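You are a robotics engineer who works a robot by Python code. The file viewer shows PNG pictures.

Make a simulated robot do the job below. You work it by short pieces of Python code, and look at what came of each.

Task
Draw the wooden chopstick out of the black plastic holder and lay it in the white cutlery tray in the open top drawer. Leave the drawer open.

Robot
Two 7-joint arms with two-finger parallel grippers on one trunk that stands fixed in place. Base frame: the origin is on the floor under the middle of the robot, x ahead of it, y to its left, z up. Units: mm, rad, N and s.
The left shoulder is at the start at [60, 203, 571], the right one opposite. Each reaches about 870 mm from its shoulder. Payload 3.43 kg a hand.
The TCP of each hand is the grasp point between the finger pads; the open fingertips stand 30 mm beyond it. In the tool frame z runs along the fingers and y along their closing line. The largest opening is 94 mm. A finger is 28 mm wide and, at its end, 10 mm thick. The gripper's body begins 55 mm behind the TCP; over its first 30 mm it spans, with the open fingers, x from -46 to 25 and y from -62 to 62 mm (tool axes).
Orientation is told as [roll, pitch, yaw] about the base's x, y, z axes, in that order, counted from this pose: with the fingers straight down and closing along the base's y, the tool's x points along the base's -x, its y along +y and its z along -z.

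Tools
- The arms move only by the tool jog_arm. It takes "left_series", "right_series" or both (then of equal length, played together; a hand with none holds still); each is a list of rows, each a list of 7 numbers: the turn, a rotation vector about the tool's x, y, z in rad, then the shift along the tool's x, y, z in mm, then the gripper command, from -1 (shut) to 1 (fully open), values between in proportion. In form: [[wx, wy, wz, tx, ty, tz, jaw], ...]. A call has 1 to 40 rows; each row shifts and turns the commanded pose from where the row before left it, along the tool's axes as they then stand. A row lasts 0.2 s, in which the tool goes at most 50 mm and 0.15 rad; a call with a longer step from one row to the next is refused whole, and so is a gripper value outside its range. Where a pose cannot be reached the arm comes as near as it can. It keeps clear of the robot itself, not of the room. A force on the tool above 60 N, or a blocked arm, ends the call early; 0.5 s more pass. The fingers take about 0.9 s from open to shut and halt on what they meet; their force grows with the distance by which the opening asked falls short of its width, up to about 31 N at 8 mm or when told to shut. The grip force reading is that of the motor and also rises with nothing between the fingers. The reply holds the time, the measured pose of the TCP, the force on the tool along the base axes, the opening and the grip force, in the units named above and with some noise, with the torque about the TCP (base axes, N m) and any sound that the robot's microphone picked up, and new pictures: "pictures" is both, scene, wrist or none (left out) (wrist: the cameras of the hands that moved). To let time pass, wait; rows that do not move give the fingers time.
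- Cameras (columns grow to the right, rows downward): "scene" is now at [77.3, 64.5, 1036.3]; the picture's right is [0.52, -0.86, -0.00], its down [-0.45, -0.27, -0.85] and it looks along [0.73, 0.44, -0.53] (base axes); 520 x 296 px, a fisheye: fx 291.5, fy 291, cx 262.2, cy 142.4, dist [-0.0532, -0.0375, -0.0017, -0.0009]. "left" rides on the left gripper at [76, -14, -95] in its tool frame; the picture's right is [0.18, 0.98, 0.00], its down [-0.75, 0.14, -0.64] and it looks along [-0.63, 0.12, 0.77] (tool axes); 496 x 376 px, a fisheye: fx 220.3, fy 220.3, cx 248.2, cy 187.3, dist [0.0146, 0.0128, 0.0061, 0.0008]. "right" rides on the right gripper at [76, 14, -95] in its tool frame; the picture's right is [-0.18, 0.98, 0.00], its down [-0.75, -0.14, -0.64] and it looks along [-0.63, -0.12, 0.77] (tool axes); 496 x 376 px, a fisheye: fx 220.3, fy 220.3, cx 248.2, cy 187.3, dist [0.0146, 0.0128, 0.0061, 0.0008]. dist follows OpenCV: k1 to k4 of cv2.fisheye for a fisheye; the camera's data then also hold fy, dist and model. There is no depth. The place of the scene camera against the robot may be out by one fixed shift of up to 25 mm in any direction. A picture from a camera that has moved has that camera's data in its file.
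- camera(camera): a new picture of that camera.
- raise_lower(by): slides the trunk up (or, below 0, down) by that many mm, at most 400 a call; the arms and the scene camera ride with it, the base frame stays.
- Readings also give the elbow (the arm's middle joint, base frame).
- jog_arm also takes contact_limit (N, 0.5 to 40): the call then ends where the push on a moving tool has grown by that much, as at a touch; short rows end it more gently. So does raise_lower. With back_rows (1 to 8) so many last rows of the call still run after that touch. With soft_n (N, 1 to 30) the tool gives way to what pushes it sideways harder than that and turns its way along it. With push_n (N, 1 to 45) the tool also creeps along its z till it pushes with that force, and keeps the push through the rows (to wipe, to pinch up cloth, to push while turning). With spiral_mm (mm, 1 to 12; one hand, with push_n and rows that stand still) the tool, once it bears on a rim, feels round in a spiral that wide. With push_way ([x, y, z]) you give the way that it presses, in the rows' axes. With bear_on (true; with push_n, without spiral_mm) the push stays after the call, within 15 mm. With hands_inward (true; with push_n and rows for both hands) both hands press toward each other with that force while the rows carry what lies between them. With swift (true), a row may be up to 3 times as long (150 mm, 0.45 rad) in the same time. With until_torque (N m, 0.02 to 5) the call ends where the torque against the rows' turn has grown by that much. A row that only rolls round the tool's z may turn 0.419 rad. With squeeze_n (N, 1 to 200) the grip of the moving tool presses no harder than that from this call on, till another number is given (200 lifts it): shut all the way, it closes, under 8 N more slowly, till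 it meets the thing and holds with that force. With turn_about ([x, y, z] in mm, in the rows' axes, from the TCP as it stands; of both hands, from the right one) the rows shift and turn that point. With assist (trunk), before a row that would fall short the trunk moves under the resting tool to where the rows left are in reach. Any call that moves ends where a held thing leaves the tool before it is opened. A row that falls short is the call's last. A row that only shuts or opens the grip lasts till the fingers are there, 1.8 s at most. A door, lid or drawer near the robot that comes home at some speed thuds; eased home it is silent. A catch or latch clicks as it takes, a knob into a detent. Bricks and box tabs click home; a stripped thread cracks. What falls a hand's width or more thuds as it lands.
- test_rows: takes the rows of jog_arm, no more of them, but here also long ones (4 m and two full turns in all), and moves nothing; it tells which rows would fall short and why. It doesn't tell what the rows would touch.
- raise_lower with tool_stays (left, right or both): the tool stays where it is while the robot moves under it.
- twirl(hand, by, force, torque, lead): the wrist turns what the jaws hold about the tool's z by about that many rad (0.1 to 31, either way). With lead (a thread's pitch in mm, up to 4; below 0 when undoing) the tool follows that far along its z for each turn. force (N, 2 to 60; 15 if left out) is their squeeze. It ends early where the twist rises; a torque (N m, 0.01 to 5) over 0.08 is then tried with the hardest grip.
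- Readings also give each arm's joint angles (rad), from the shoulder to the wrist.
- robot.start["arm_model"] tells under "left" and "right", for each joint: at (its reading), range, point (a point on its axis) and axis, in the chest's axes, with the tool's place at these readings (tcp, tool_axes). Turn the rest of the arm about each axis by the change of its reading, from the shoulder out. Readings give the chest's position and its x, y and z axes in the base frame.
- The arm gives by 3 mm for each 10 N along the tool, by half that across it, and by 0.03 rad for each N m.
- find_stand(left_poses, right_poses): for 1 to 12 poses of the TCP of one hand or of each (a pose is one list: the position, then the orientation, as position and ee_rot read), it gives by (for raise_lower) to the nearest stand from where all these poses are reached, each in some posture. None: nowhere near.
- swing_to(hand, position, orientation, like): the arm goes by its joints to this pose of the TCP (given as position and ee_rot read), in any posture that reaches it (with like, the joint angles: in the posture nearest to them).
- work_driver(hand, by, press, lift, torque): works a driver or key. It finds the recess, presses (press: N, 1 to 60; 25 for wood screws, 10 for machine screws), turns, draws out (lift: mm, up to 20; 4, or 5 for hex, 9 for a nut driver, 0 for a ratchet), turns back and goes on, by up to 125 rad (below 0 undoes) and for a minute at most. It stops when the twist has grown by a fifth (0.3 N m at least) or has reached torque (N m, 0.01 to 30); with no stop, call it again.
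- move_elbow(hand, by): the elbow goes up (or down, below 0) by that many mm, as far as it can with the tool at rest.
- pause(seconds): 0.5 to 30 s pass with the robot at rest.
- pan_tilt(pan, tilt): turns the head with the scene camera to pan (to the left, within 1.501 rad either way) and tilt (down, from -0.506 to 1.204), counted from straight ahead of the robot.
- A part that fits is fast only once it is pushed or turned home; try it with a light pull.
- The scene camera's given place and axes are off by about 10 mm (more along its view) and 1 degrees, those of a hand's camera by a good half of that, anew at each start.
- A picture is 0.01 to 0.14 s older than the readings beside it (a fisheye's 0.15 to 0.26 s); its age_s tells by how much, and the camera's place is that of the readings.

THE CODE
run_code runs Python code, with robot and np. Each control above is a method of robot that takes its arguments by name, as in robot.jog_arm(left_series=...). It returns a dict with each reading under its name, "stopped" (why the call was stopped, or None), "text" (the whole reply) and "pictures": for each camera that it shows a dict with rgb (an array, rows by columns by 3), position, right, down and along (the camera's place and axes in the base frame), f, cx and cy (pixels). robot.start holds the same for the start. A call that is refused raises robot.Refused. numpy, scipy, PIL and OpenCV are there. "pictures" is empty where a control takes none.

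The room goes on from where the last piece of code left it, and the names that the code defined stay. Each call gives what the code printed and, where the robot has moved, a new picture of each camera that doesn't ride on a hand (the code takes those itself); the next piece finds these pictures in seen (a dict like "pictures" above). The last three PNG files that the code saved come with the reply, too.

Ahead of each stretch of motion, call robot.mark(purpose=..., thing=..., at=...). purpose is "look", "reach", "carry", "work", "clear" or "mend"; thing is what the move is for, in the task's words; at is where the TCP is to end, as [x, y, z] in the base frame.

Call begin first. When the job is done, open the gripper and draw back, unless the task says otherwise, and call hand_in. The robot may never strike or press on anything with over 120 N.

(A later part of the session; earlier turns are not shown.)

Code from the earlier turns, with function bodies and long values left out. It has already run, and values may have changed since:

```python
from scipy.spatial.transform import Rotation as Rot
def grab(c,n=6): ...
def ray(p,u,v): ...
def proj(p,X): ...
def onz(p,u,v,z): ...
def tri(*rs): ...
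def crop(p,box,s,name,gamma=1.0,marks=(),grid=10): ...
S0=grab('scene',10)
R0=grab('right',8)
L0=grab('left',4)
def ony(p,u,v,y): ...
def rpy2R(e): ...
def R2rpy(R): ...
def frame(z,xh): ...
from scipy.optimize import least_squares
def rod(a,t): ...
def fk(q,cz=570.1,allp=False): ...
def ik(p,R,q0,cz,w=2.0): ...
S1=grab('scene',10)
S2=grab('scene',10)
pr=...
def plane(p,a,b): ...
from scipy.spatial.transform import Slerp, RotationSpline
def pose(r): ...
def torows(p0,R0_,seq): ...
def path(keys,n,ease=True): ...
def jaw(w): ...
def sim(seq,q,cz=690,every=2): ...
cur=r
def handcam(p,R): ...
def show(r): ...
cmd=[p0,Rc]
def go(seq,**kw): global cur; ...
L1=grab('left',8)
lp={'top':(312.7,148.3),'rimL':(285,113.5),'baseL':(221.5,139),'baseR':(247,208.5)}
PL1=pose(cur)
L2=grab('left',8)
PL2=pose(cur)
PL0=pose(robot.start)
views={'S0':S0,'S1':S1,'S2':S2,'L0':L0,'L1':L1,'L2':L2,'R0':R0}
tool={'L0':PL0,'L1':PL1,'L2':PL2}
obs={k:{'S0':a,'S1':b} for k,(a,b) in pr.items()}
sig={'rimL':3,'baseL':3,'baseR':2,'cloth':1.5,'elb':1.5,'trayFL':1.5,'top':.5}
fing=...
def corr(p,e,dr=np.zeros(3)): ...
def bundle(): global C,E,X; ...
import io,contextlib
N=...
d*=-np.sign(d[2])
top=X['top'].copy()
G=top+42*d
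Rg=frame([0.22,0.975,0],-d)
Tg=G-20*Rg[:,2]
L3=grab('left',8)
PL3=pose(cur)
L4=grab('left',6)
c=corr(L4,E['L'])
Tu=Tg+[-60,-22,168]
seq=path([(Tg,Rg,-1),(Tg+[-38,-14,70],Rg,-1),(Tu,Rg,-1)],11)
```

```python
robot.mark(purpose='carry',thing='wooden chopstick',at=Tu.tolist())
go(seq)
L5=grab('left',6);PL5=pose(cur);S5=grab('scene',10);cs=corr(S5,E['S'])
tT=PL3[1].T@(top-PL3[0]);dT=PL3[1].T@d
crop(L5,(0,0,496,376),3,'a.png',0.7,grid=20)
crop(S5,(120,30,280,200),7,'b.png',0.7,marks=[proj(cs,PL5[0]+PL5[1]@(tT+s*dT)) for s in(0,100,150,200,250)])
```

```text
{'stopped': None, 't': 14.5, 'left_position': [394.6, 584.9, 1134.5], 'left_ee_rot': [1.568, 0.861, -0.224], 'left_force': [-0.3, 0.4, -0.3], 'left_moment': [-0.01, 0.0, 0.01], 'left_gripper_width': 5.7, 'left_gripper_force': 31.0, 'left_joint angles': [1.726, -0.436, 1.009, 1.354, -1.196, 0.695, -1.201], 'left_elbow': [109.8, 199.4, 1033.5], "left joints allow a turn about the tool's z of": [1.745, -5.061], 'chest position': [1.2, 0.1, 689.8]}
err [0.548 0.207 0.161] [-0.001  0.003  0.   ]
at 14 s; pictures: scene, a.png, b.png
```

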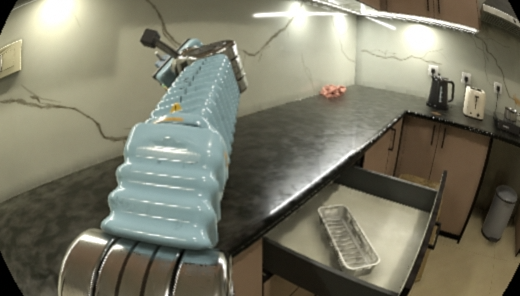

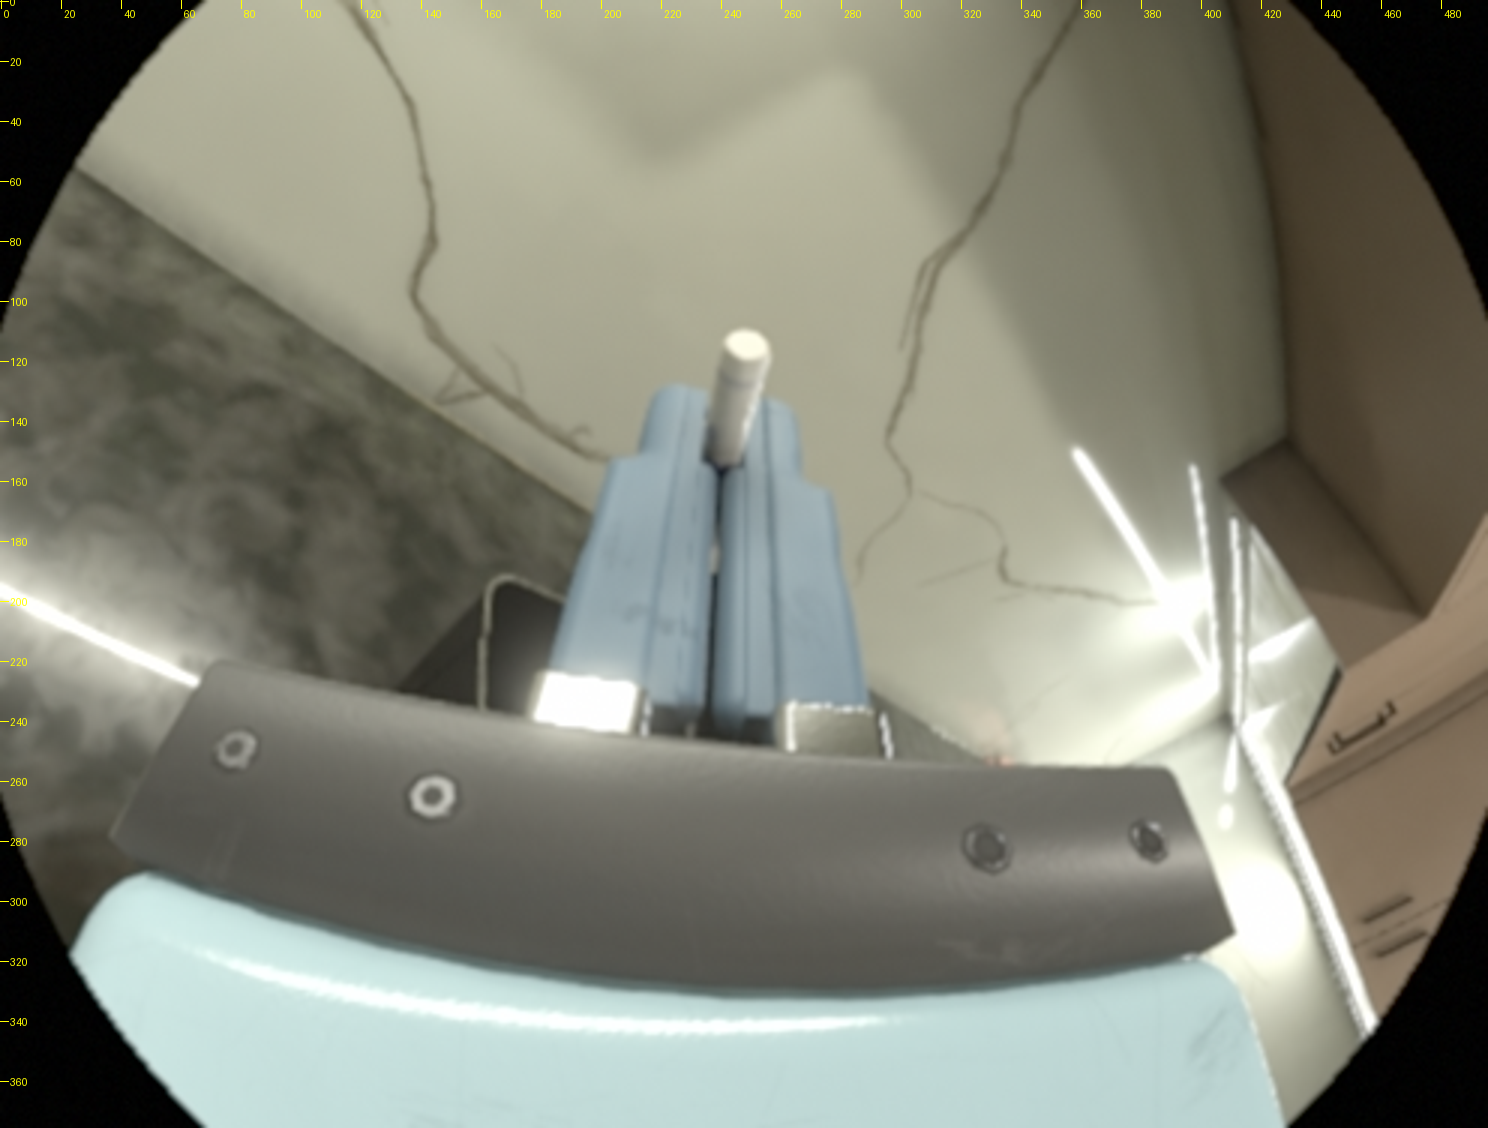

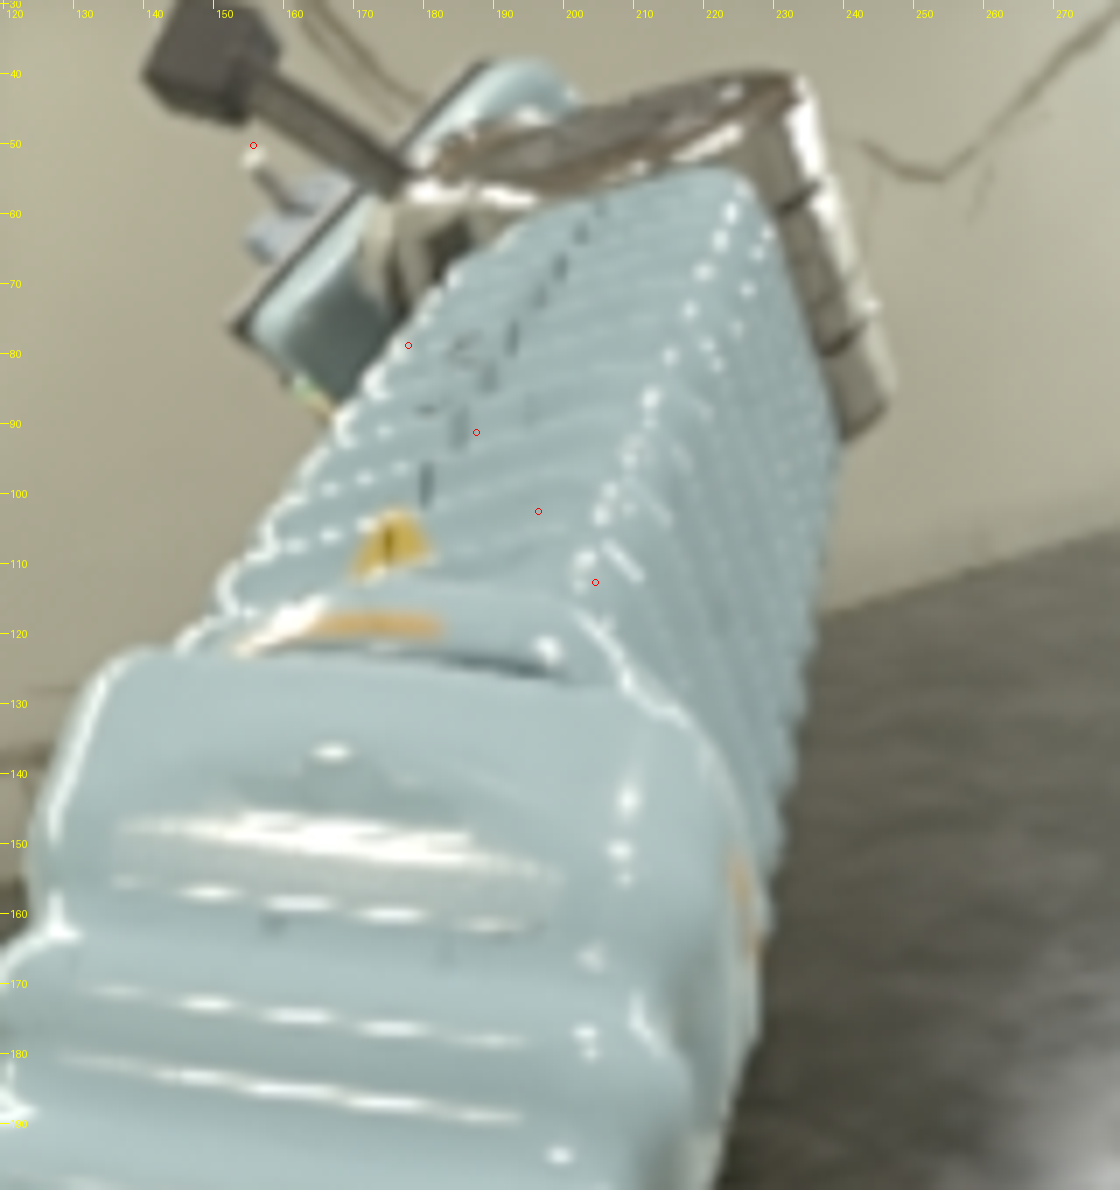

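```python
R5=grab('right',10)
crop(R5,(380,100,480,220),10,'a.png',1.0)
crop(S2,(305,195,390,285),13,'b.png',1.0)
crop(S1,(270,130,355,215),13,'c.png',1.0)
```

```text
at 14 s; pictures: a.png, b.png, c.png
```

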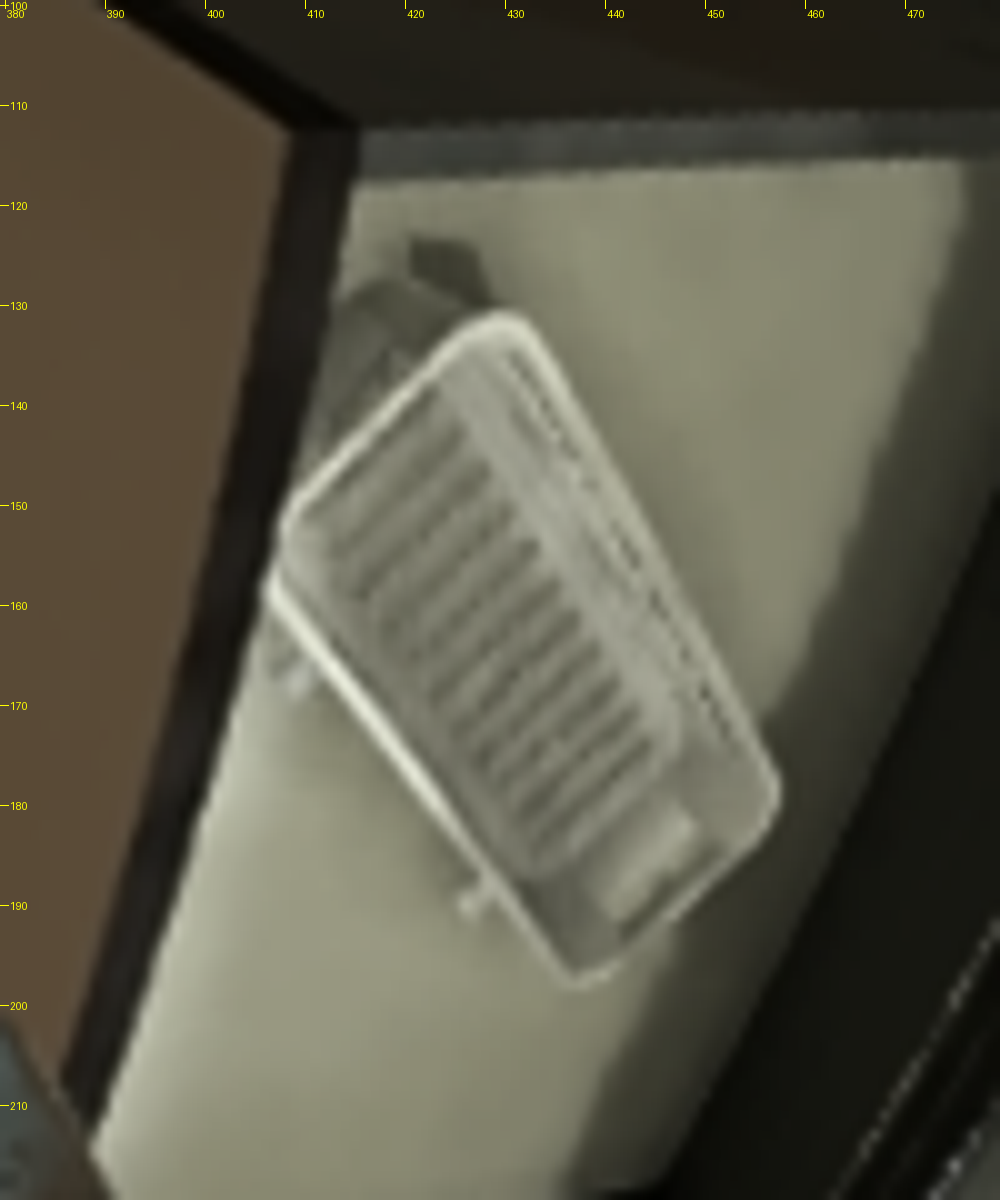

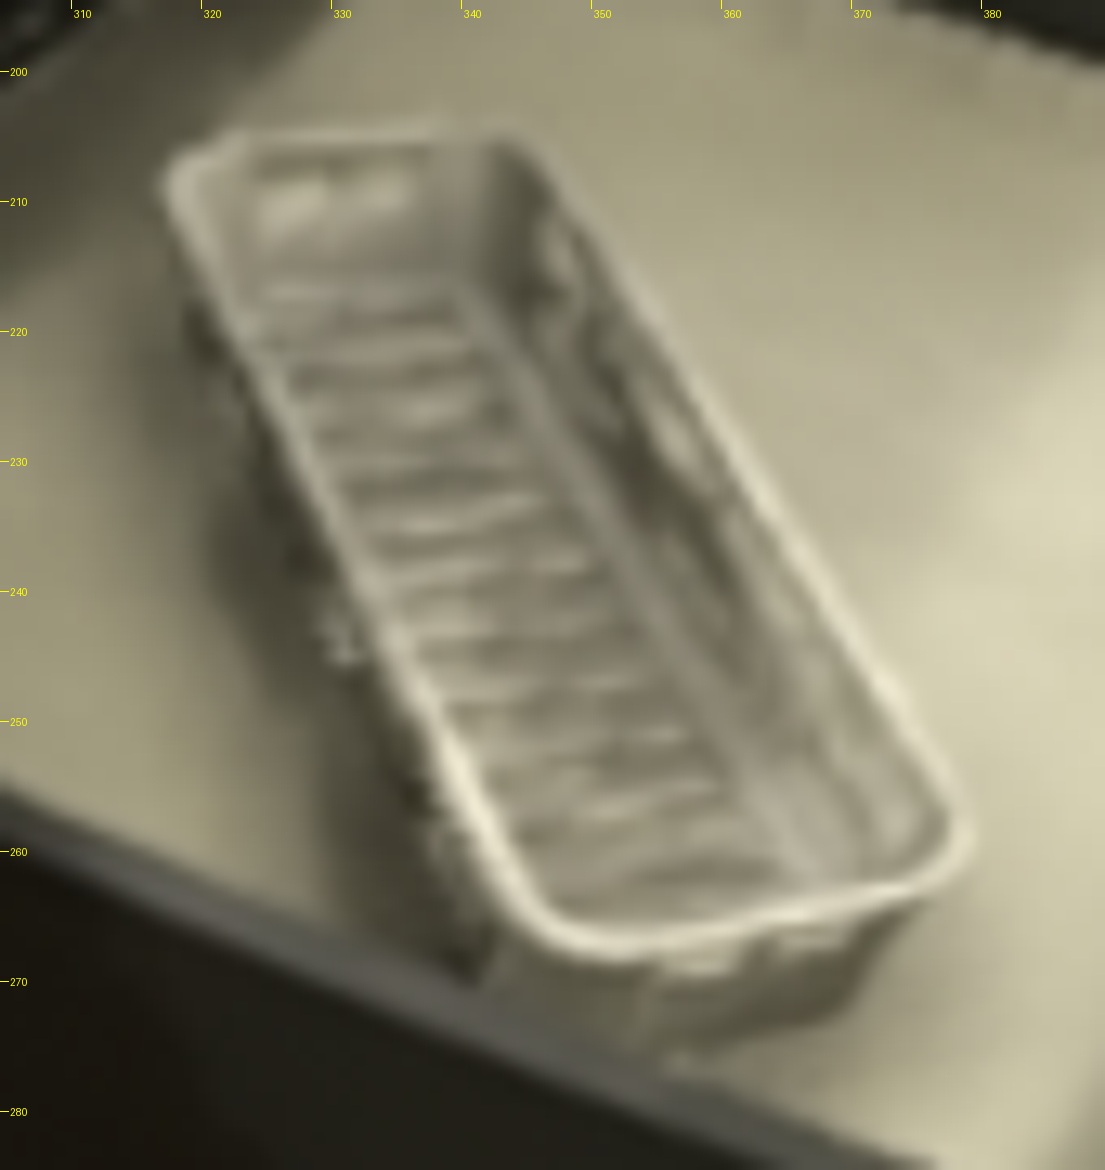

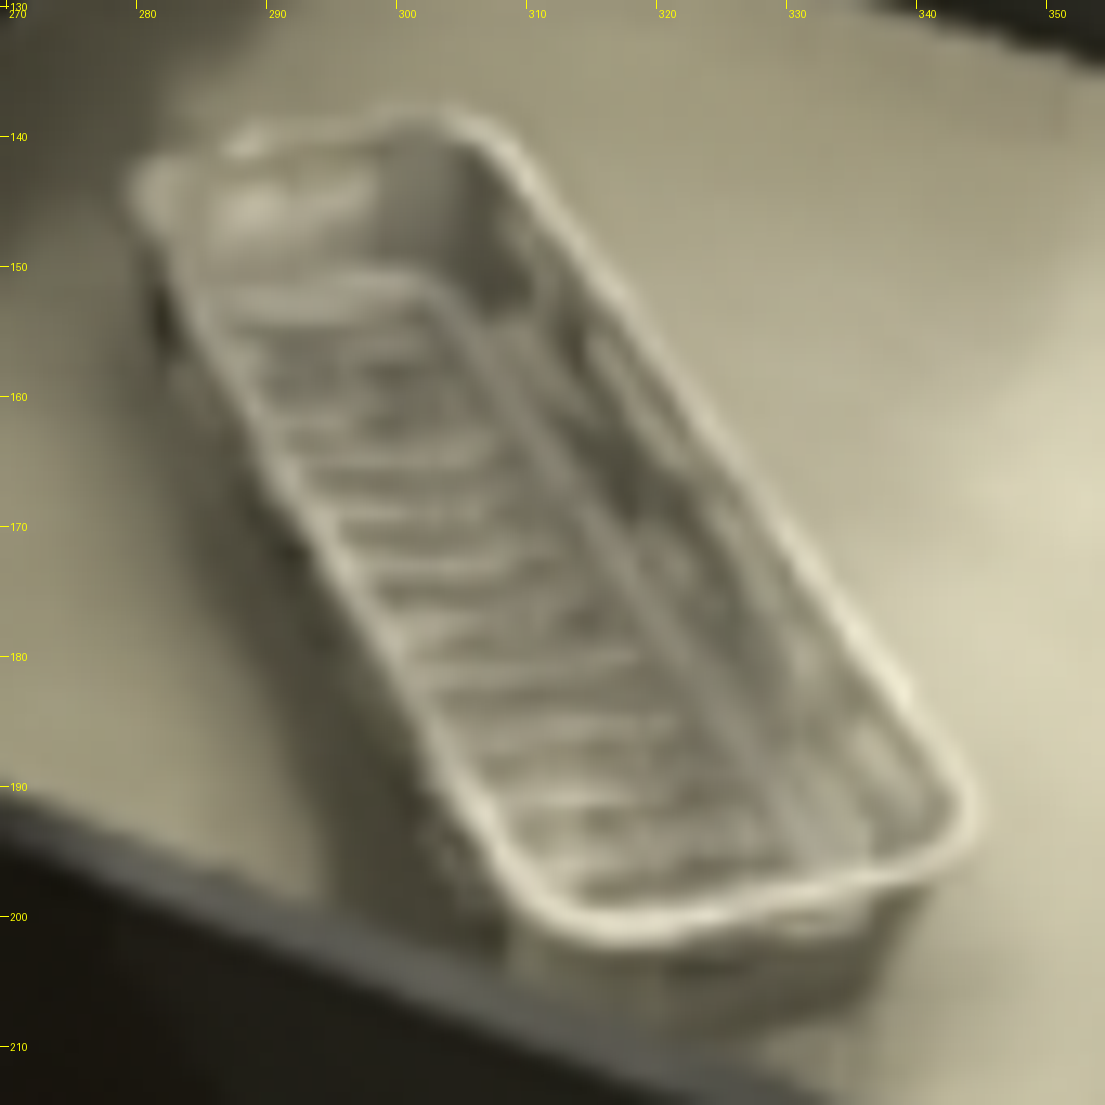

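```python
C['R5']=corr(R5,E['R']);C['S2']=corr(S2,E['S'])
edges={'S1':{'L':[(285,154),(296,173),(306.5,192)],'R':[(312,146),(325,164),(339,183)],'N':[(322,200),(336,197.5)],'F':[(288.5,140.3),(300,138.5)]},
'S2':{'L':[(321,216),(332,237),(341.5,258)],'R':[(350,212.5),(363,232),(375,251)],'N':[(355,266.7),(371,263.5)],'F':[(325,205),(337,204.6)]},
'R5':{'L':[(435,139),(445,156),(455,173)],'R':[(409,161.5),(421,177),(434,194)],'N':[(411,148.3),(423,136.5)],'F':[(442,194.8),(453,185.6)]},
'S0':{'L':[(290,124),(301,139),(311,153)],'R':[(318,113),(333,130),(347,146)],'N':[(325,160),(345,157.3)],'F':[(286,106.5),(301,104.7)]}}
def f(x):
    cx,cy,z,a,l,w=x;e1=np.array([np.cos(a),np.sin(a),0]);e2=np.array([-np.sin(a),np.cos(a),0]);res=[]
    for v in edges:
        for k,qs in edges[v].items():
            for q in qs:
                P_=onz(C[v],*q,z)-[cx,cy,z]
                res.append({'L':P_@e2-w/2,'R':P_@e2+w/2,'F':P_@e1-l/2,'N':P_@e1+l/2}[k])
    return res
s=least_squares(f,[717,294,666,.78,290,100]);print(s.x,np.round(s.fun,1))
cx,cy,zr,a,l,w=s.x;e1=np.array([np.cos(a),np.sin(a),0]);e2=np.array([-np.sin(a),np.cos(a),0]);TC=np.array([cx,cy,0]);ez=np.array([0,0,1.])
def tf(P_): return np.array([(P_-TC)@e1,(P_-TC)@e2,P_[2]]).round(1)
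for z in(610,618,626):
    print(z,'floor far',tf(onz(C['S1'],294,150.8,z)),tf(onz(C['S1'],303,151,z)),tf(onz(C['R5'],441.5,181,z)),tf(onz(C['R5'],433.5,187.5,z)),tf(onz(C['R5'],447.5,172,z)),'near outer',tf(onz(C['S1'],330,208,z)),'sides',tf(onz(C['S1'],322,175,z)),tf(onz(C['R5'],439,156,z)))
print(tri(ray(C['S1'],303,151),ray(C['R5'],433.5,187.5)))
print('front',proj(C['R5'],X['front']))
print('side wall',[ (z,onz(C['S1'],300,202,z),onz(C['R5'],440,116.5,z)) for z in(705,715,725)])
c=corr(L5,E['L']);Xt=tri(ray(c,248,114.3),ray(cs,155.5,52.3));print(Xt,PL5[1].T@(Xt[0]-PL5[0]),tT,dT)
o,dd=ray(c,248,114.3);o=PL5[1].T@(o-PL5[0]);dd=PL5[1].T@dd;print([o+dd*t for t in(88,92,96)])
```

```text
[726.226 299.178 663.704   0.801 293.324  98.967] [-1.9 -2.  -1.1 -1.2 -0.6 -1.4  0.2 -1.9  0.3  2.1 -0.5 -2.   0.3 -0.5
 -1.8 -1.7  2.7  2.1  7.8  2.9 -1.7 -0.9  2.6  2.2  2.1  3.9 -2.1 -1.5
 -7.5 -4.6  3.   2.2  1.9 -2.3  0.   1.3  1.6 -1.1 -1.9  0.8]
610 floor far [160.1 -16.1 610. ] [151.3 -45.9 610. ] [157.    7.8 610. ] [153.5 -30.4 610. ] [139.5  44.  610. ] near outer [-131.2  -17.1  610. ] sides [  9.9 -54.7 610. ] [ 33.8  45.6 610. ]
618 floor far [148.7 -11.5 618. ] [140.  -40.8 618. ] [143.8   6.5 618. ] [140.3 -31.1 618. ] [126.6  42.  618. ] near outer [-138.4  -12.4  618. ] sides [  0.6 -49.5 618. ] [ 22.7  43.6 618. ]
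626 floor far [137.3  -6.8 626. ] [128.7 -35.7 626. ] [130.6   5.2 626. ] [127.2 -31.7 626. ] [113.7  40.1 626. ] near outer [-145.5   -7.8  626. ] sides [ -8.6 -44.3 626. ] [ 11.7  41.7 626. ]
(array([833.235, 363.354, 630.866]), [0.7, 0.7])
front [409.448 112.647]
side wall [(705, array([533.154, 238.395, 705.   ]), array([532.643, 208.195, 705.   ])), (715, array([523.111, 234.54 , 715.   ]), array([527.69 , 197.556, 715.   ])), (725, array([513.068, 230.685, 725.   ]), array([522.737, 186.917, 725.   ]))]
(array([ 373.373,  596.869, 1160.188]), [0.8, 0.8]) [34.705 -0.955  6.957] [38.858  0.72   3.288] [-0.925  0.006  0.379]
[array([37.577, -1.109, -2.165]), array([36.167, -0.803,  1.566]), array([34.757, -0.498,  5.297])]
at 14 s; pictures: none, as the robot has not moved
```

```python
tT=np.array([35,-.5,3.]);dT=np.array([-.925,0,.379]);Lc=250
def Rplace(deg,az=a):
    e=np.array([np.cos(az),np.sin(az),0]);t=np.radians(deg)
    return frame(np.cos(t)*e-np.sin(t)*ez,-e)
Rh=Rplace(69,a-0.1);Th=np.array([590,190,800.])
sl=Slerp([0,1],Rot.from_matrix([Rg,Rh]))
seq=path([(Tu,Rg,-1),(np.array([440,440,1085.]),sl(.3).as_matrix(),-1),(np.array([520,255,945.]),sl(.75).as_matrix(),-1),(Th,Rh,-1)],20)
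sim(seq,cur['left_joint angles'])
def segd(p1,p2,q1,q2):
    A=p1+np.linspace(0,1,60)[:,None]*(p2-p1);B=q1+np.linspace(0,1,30)[:,None]*(q2-q1)
    return np.linalg.norm(A[:,None]-B,axis=2).min()
q=np.array(cur['left_joint angles'])
for i,(p,R,j) in enumerate(seq):
    q=ik(p,R,q,690)[0];A=fk(q,690,True)[2];tip=p+R@(tT+Lc*dT)
    print(i,'tip',tip.round(),'vis',round(segd(cs['position'],tip,A[3],A[5])),round(segd(cs['position'],tip,A[5],p-55*R[:,2])),proj(cs,tip).round(),proj(cs,p).round(),proj(C['R5'],tip).round())
rows=np.array(torows(cmd[0],cmd[1],seq));print(np.linalg.norm(rows[:,:3],axis=1).max(),np.linalg.norm(rows[:,3:6],axis=1).max())
print(robot.test_rows(left_series=rows.tolist())['text'])
```

```text
0 [ 397.  574. 1131.] [ 1.75 -0.45  1.06  1.35 -1.17  0.75 -1.17] 0.0 elb [ 115.  194. 1032.] wr [ 357.  373. 1136.]
2 [ 413.  526. 1116.] [ 1.84 -0.51  1.21  1.28 -1.02  0.99 -1.09] 0.0 elb [ 133.  176. 1027.] wr [ 390.  324. 1145.]
4 [ 429.  473. 1098.] [ 1.95 -0.57  1.36  1.15 -0.83  1.23 -0.98] 0.0 elb [ 159.  159. 1019.] wr [ 423.  276. 1156.]
6 [ 446.  421. 1077.] [ 2.06 -0.64  1.46  1.   -0.66  1.45 -0.85] 0.0 elb [ 186.  147. 1007.] wr [ 450.  236. 1164.]
8 [ 463.  371. 1052.] [ 2.15 -0.7   1.54  0.87 -0.48  1.65 -0.68] 0.0 elb [210. 140. 995.] wr [ 471.  202. 1167.]
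10 [ 481.  324. 1020.] [ 2.2  -0.74  1.59  0.8  -0.31  1.78 -0.46] 0.0 elb [225. 133. 986.] wr [ 488.  176. 1162.]
12 [502. 282. 980.] [ 2.19 -0.77  1.63  0.83 -0.15  1.8  -0.18] 0.0 elb [228. 123. 981.] wr [ 501.  158. 1144.]
14 [527. 246. 931.] [ 2.14 -0.79  1.65  0.96  0.02  1.69  0.09] 0.0 elb [223. 109. 980.] wr [ 512.  148. 1110.]
16 [556. 218. 871.] [ 2.1  -0.82  1.67  1.14  0.17  1.49  0.31] 0.0 elb [219.  95. 977.] wr [ 523.  144. 1060.]
18 [584. 195. 813.] [ 2.09 -0.85  1.7   1.3   0.31  1.26  0.46] 0.0 elb [221.  83. 972.] wr [ 532.  143. 1005.]
19 [590. 190. 800.] [ 2.09 -0.86  1.71  1.33  0.35  1.21  0.48] 0.0 elb [222.  81. 970.] wr [534. 143. 991.]
0 tip [547. 640. 985.] vis 4 67 [210. 115.] [172.  65.] [623. 176.]
1 tip [559. 616. 983.] vis 12 74 [219. 116.] [181.  68.] [616. 181.]
2 tip [575. 588. 982.] vis 22 78 [232. 117.] [193.  73.] [607. 187.]
3 tip [590. 561. 981.] vis 32 77 [244. 118.] [205.  78.] [598. 194.]
4 tip [604. 534. 980.] vis 42 74 [255. 119.] [218.  83.] [590. 200.]
5 tip [617. 509. 978.] vis 50 68 [267. 120.] [232.  89.] [582. 206.]
6 tip [630. 485. 976.] vis 57 59 [278. 122.] [246.  96.] [573. 211.]
7 tip [642. 463. 973.] vis 62 51 [288. 124.] [260. 104.] [565. 216.]
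8 tip [653. 442. 969.] vis 66 43 [298. 126.] [275. 113.] [556. 220.]
9 tip [664. 423. 963.] vis 69 36 [307. 129.] [289. 123.] [548. 223.]
10 tip [674. 405. 955.] vis 70 32 [315. 133.] [303. 134.] [539. 225.]
11 tip [684. 389. 944.] vis 71 31 [322. 137.] [316. 146.] [530. 226.]
12 tip [694. 376. 931.] vis 72 34 [328. 142.] [328. 158.] [520. 226.]
13 tip [704. 364. 914.] vis 73 41 [333. 149.] [339. 171.] [511. 224.]
14 tip [714. 355. 894.] vis 74 50 [338. 156.] [349. 183.] [501. 222.]
15 tip [724. 347. 871.] vis 76 60 [341. 164.] [356. 196.] [492. 218.]
16 tip [735. 341. 844.] vis 78 71 [343. 172.] [363. 208.] [482. 214.]
17 tip [745. 336. 816.] vis 80 80 [345. 180.] [368. 219.] [473. 209.]
18 tip [753. 332. 791.] vis 82 86 [347. 187.] [372. 228.] [465. 205.]
19 tip [757. 330. 779.] vis 83 89 [347. 191.] [374. 232.] [462. 203.]
0.12223615030644801 37.707294295295
every row is in reach
at 14 s; pictures: scene
```

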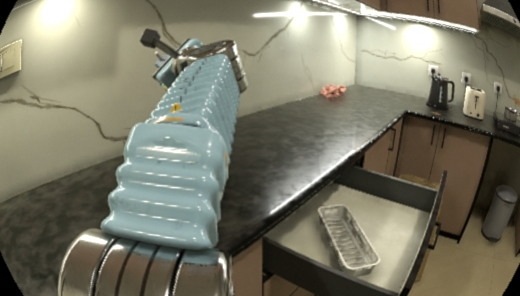

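```python
robot.mark(purpose='carry',thing='wooden chopstick',at=Th.tolist())
go(seq)
L6=grab('left',6);PL6=pose(cur);S6=grab('scene',10);R6=grab('right',10);cs=corr(S6,E['S']);cr=corr(R6,E['R']);c=corr(L6,E['L'])
pts_=[PL6[0]+PL6[1]@(tT+s*dT) for s in(0,100,150,200,250)]
rim=[TC+i*l/2*e1+j*w/2*e2+zr*ez for i in(-1,0,1) for j in(-1,0,1) if i or j]
crop(L6,(0,0,496,376),3,'a.png',0.9,grid=20,marks=[proj(c,q) for q in rim])
crop(S6,(290,160,430,296),8,'b.png',0.8,marks=[proj(cs,q) for q in pts_])
crop(R6,(396,110,496,240),9,'c.png',0.8,marks=[proj(cr,q) for q in pts_])
```

```text
{'stopped': None, 't': 19.0, 'left_position': [587.7, 191.9, 800.1], 'left_ee_rot': [0.004, -0.366, 0.705], 'left_force': [-0.2, 0.4, 0.7], 'left_moment': [0.01, -0.02, -0.04], 'left_gripper_width': 5.7, 'left_gripper_force': 30.8, 'left_joint angles': [2.079, -0.845, 1.707, 1.342, 0.328, 1.21, 0.487], 'left_elbow': [217.9, 83.6, 975.1], "left joints allow a turn about the tool's z of": [3.84, -2.967], 'chest position': [1.8, -0.2, 690.1]}
err [-2.3  1.9  0.1] [0.003 0.003 0.006]
at 19 s; pictures: scene, a.png, b.png, c.png
```

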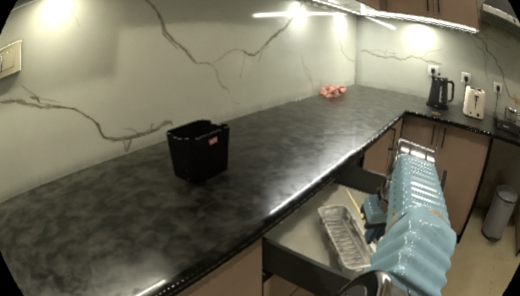

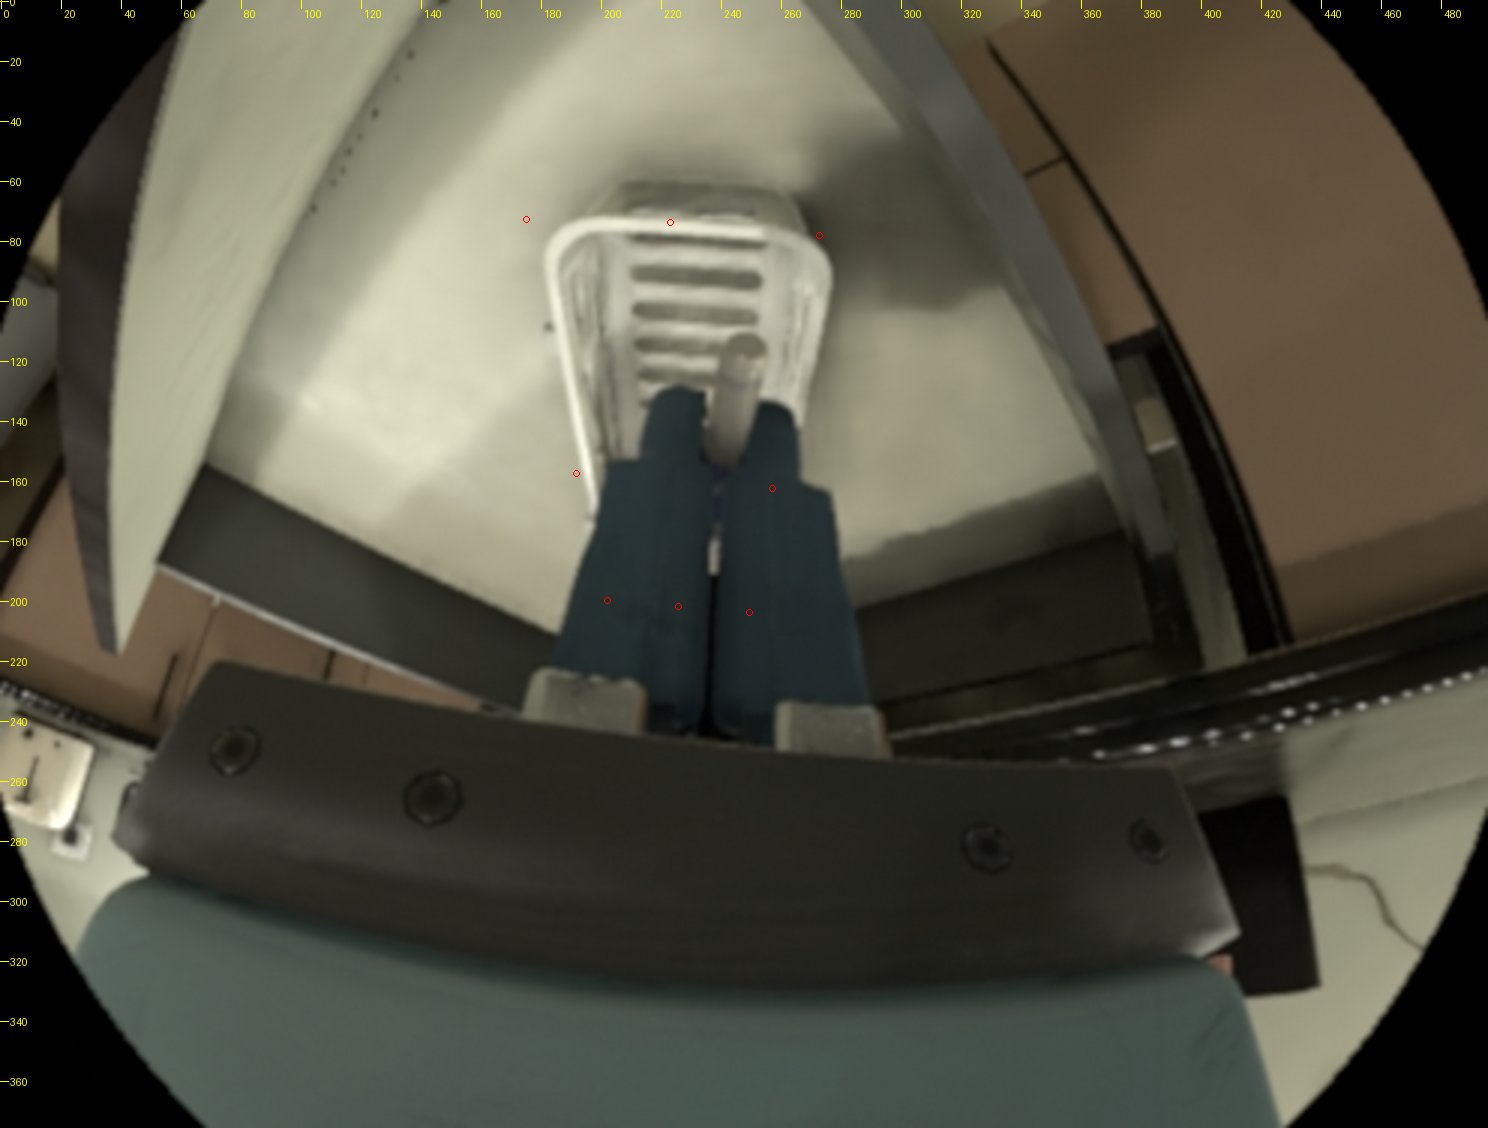

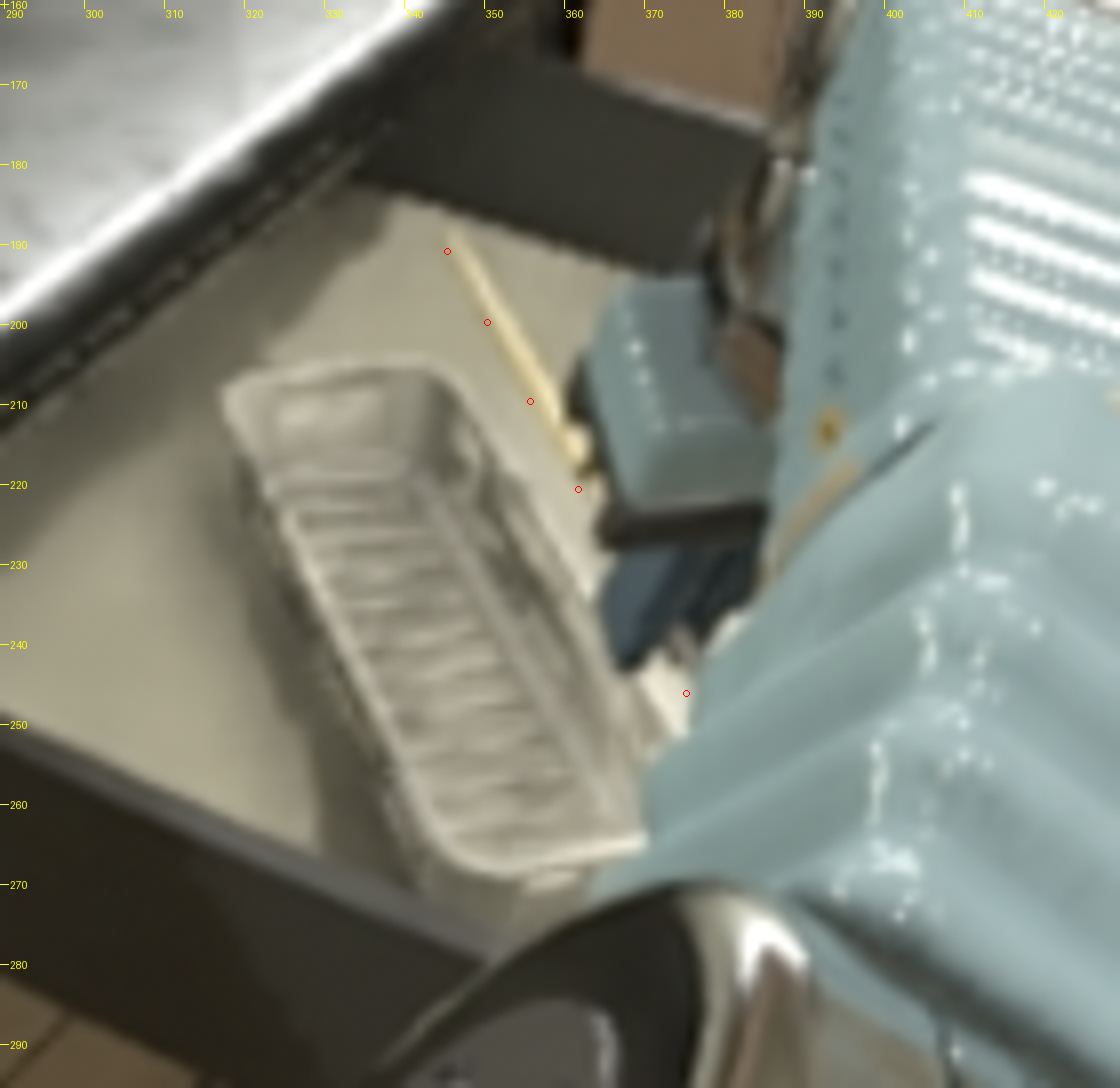

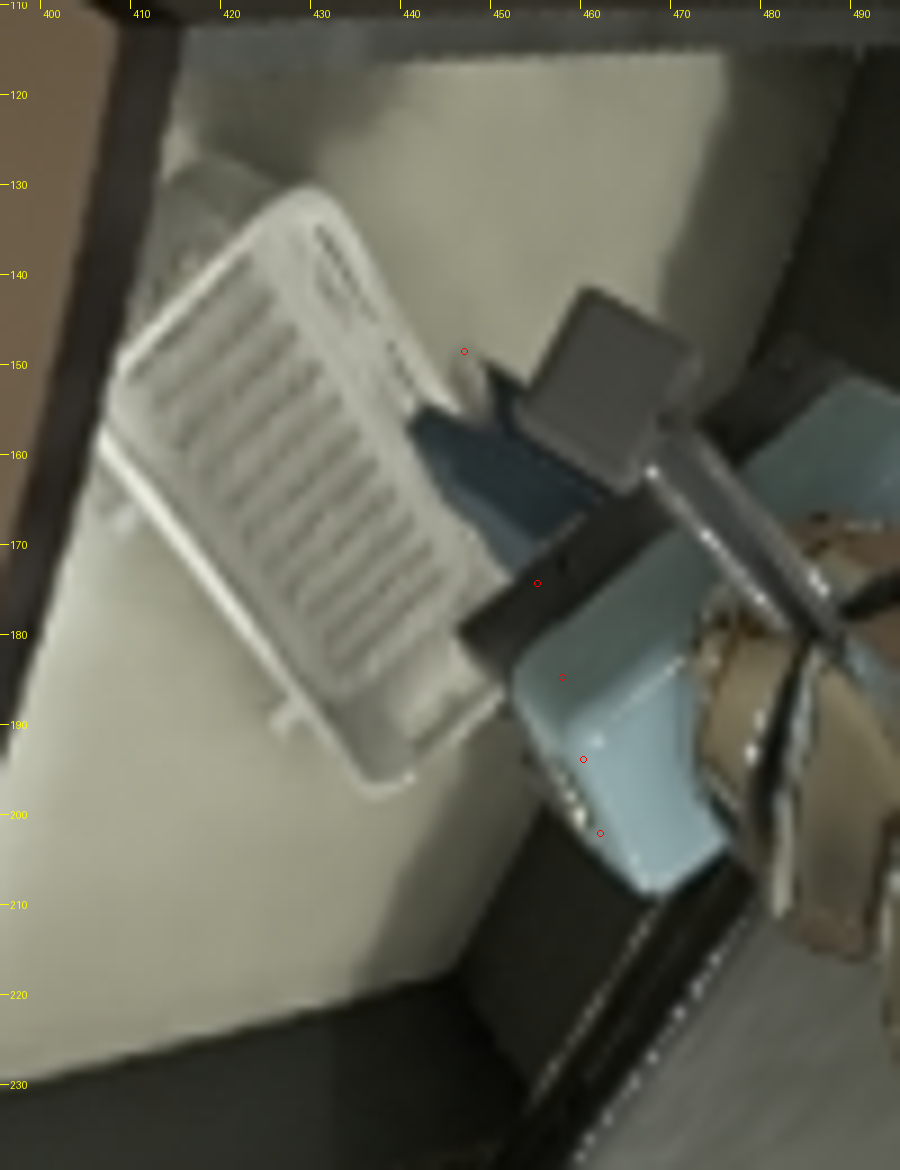

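```python
V={'S0':S0,'S1':S1,'S2':S2,'R5':R5,'L6':L6,'S6':S6,'R6':R6}
edges['L6']={'N':[(205,74),(250,77)],'R':[(184,95),(189.3,130),(196,165)],'L':[(275,97),(270.5,120),(266.3,138)]}
edges['S6']={'L':[(322,218),(332,238.5),(341,258.5)],'R':[(349.5,212),(362,231.5)],'N':[(355,267.5),(368,265)],'F':[(326,205.3),(338,204.3)]}
edges['R6']={'L':[(435,138),(442,150)],'R':[(409,161),(421,176.5),(434,193.5)],'N':[(411,148),(423,136)],'F':[(442,195),(450,188)]}
vn=list(V);butt6=PL6[0]+PL6[1]@tT
def un(x):
    dE={'S':x[6:12],'R':x[12:18],'L':x[18:24]};dr=x[24:24+3*len(vn)].reshape(-1,3)
    return dE,dr,{v:corr(V[v],E[v[0]]+dE[v[0]],dr[i]) for i,v in enumerate(vn)}
def f(x):
    cx,cy,z,a,l,w=x[:6];e1=np.array([np.cos(a),np.sin(a),0]);e2=np.array([-np.sin(a),np.cos(a),0]);res=[]
    dE,dr,CC=un(x)
    for v in edges:
        for k,qs in edges[v].items():
            for q in qs:
                P_=onz(CC[v],*q,z)-[cx,cy,z]
                res.append({'L':P_@e2-w/2,'R':P_@e2+w/2,'F':P_@e1-l/2,'N':P_@e1+l/2}[k]/(.7 if v=='L6' else 3 if k=='F' else 1.6))
    return np.r_[res,dE['S']/[5,5,7,.005,.005,.006],dE['R']/[6,6,8,.008,.008,.008],dE['L']/[1.5,1.5,2,.005,.005,.005],dr.ravel()/.0025,
      (proj(CC['S6'],butt6)-(375.2,243.5))/1.2,(proj(CC['R6'],butt6)-(447,148.5))/1.5,(proj(CC['L6'],butt6)-(248,114.5))/1.5]
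s=least_squares(f,np.r_[cx,cy,zr,a,l,w,np.zeros(18+3*len(vn))],x_scale='jac');print(s.x[:6],s.cost)
dE,dr,CC=un(s.x);print(dE,s.fun[-6:])
cx,cy,zr,a,l,w=s.x[:6];e1=np.array([np.cos(a),np.sin(a),0]);e2=np.array([-np.sin(a),np.cos(a),0]);TC=np.array([cx,cy,0])
print('floor corner',tf(tri(ray(CC['S1'],303,151),ray(CC['R5'],433.5,187.5))[0]))
for z in(618,624,630):
    print(z,'far',tf(onz(CC['S1'],294,150.8,z)),tf(onz(CC['R5'],441.5,181,z)),'near outer',tf(onz(CC['S1'],330,208,z)),tf(onz(CC['L6'],232,60.5,z)),tf(onz(CC['R6'],415,129,z)),'slot',tf(onz(CC['L6'],231.5,91.5,z)),'slotsR',tf(onz(CC['R6'],431,151,z)),tf(onz(CC['R6'],419,163,z)))
o,dd=ray(CC['S6'],345.8,188.3);o=PL6[1].T@(o-PL6[0]);dd=PL6[1].T@dd
for y in(-3,0,3):
    q=o+dd*(y-o[1])/dd[1];print(y,q,np.linalg.norm(q-tT),(q-tT)/np.linalg.norm(q-tT))
crop(S6,(335,178,385,255),14,'b.png',1.3)
```

```text
[720.349 301.001 665.046   0.799 293.368  98.359] 19.426719828482817
{'S': array([-0.554,  1.378, -0.176, -0.   , -0.004,  0.002]), 'R': array([-2.99 , -1.775, -9.724,  0.004, -0.003,  0.006]), 'L': array([ 0.192, -1.403, -0.852,  0.005,  0.001, -0.002])} [ 1.07   1.474 -1.098  0.774  0.461 -0.02 ]
floor corner [129.  -34.  627.6]
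618 far [149.7 -10.1 618. ] [150.6   4.6 618. ] near outer [-136.6  -12.5  618. ] [-138.5   -1.5  618. ] [-137.1   25.8  618. ] slot [-92.4  -0.8 618. ] slotsR [-18.5  28.4 618. ] [-17.6 -25.5 618. ]
624 far [141.1  -6.7 624. ] [140.7   3.7 624. ] near outer [-141.9   -9.1  624. ] [-141.7   -1.   624. ] [-143.3   24.5  624. ] slot [-96.8  -0.2 624. ] slotsR [-26.3  27.1 624. ] [-25.4 -26.  624. ]
630 far [132.5  -3.3 630. ] [130.8   2.7 630. ] near outer [-147.3   -5.7  630. ] [-144.9   -0.4  630. ] [-149.5   23.3  630. ] slot [-101.1    0.3  630. ] slotsR [-34.   25.9 630. ] [-33.1 -26.6 630. ]
-3 [-209.739   -3.     106.162] 265.6048853808303 [-0.921 -0.009  0.388]
0 [-203.781    0.      98.782] 257.27596706544097 [-0.928  0.002  0.372]
3 [-197.823    3.      91.403] 249.0658696887214 [-0.935  0.014  0.355]
at 19 s; pictures: b.png
```

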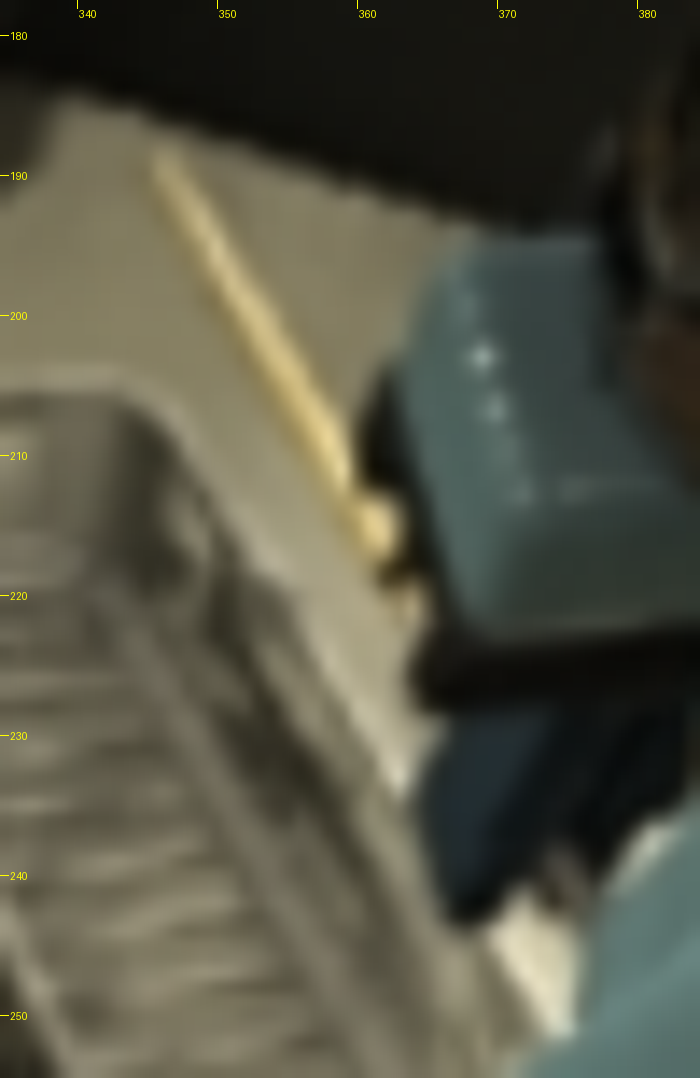

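```python
Rf=Rplace(71.3,a)
Tf=TC-126*e1-Rf@tT;Tf[2]=678
print(Tf,'tip',tf(Tf+Rf@(tT+253*dT)),'corner',tf(Tf+Rf@[14,0,30]),'cam',Tf+Rf@[95,-14,-95],'body',tf(Tf+Rf@[25,0,-55]))
seq=path([(Th,Rh,-1),(Tf-18*e1+62*ez,Rplace(70.5,a-.015),-1),(Tf,Rf,-1)],10)
for p,R,j in seq: print(tf(p+R@tT),tf(p+R@(tT+253*dT)),(p+R@(tT+253*dT)).round())
sim(seq,cur['left_joint angles'],every=3)
t=robot.test_rows(left_series=torows(cmd[0],cmd[1],seq))['text'];print(t)
if t.startswith('every'):
    robot.mark(purpose='carry',thing='wooden chopstick',at=[Tf[0],Tf[1],661.])
    go(seq)
    L7=grab('left',6);PL7=pose(cur);S7=grab('scene',10);R7=grab('right',10)
    EE={k:E[k]+dE[k] for k in E}
    cs=corr(S7,EE['S']);cr=corr(R7,EE['R']);c=corr(L7,EE['L'])
    pts_=[PL7[0]+PL7[1]@(tT+s*dT) for s in(0,100,150,200,253)]
    crop(L7,(120,0,360,240),5,'a.png',0.9,grid=10)
    crop(S7,(290,180,410,296),9,'b.png',0.9,marks=[proj(cs,q) for q in pts_])
    crop(L6,(170,45,290,165),9,'c.png',1.0)
```

```text
[654.551 234.134 678.   ] tip [126.4  -0.  648.1] corner [-97.5   0.5 645.1] cam [580.565 138.069 737.527] body [-135.1    0.5  722.1]
[-196.3   16.7  780.2] [ 55.5  -6.3 774. ] [764. 336. 774.]
[-185.1   13.   771.3] [ 67.   -6.5 764. ] [772. 344. 764.]
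[-171.6    8.7  759.7] [ 80.7  -6.5 751. ] [781. 354. 751.]
[-159.4    4.8  747.4] [ 93.1  -5.9 737.3] [790. 364. 737.]
[-148.9    1.8  733.9] [103.7  -4.5 722.5] [796. 372. 722.]
[-140.7   -0.1  719.1] [111.9  -3.4 706.4] [801. 379. 706.]
[-134.6   -0.7  702.7] [117.9  -3.  689.1] [805. 383. 689.]
[-130.2   -0.6  685.4] [122.3  -1.8 670.8] [807. 387. 671.]
[-127.3   -0.2  671.1] [125.1  -0.6 655.7] [808. 390. 656.]
[-126.    -0.   663.9] [126.4  -0.  648.1] [809. 392. 648.]
0 [595. 193. 795.] [ 2.12 -0.86  1.73  1.32  0.34  1.21  0.49] 0.0 elb [227.  83. 968.] wr [540. 145. 987.]
3 [629. 212. 762.] [ 2.2  -1.05  1.57  1.3   0.62  1.22  0.36] 9.4 elb [265.  56. 926.] wr [565. 160. 953.]
6 [649. 227. 717.] [ 2.2  -1.12  1.57  1.41  0.71  1.1   0.33] 28.3 elb [271.  41. 911.] wr [565. 164. 907.]
9 [655. 234. 678.] [ 2.2  -1.18  1.57  1.49  0.8   1.03  0.29] 36.7 elb [276.  27. 895.] wr [562. 166. 870.]
left hand would fall short: row 5, 6, 7, 8, 10 (row 5: joint 1 at its end (1 is at the shoulder); short by 10.0 mm and 0.017 rad; another posture of the arm reaches the last pose; with assist the robot looks for a place from which the rows are in reach)
at 19 s; pictures: scene
```

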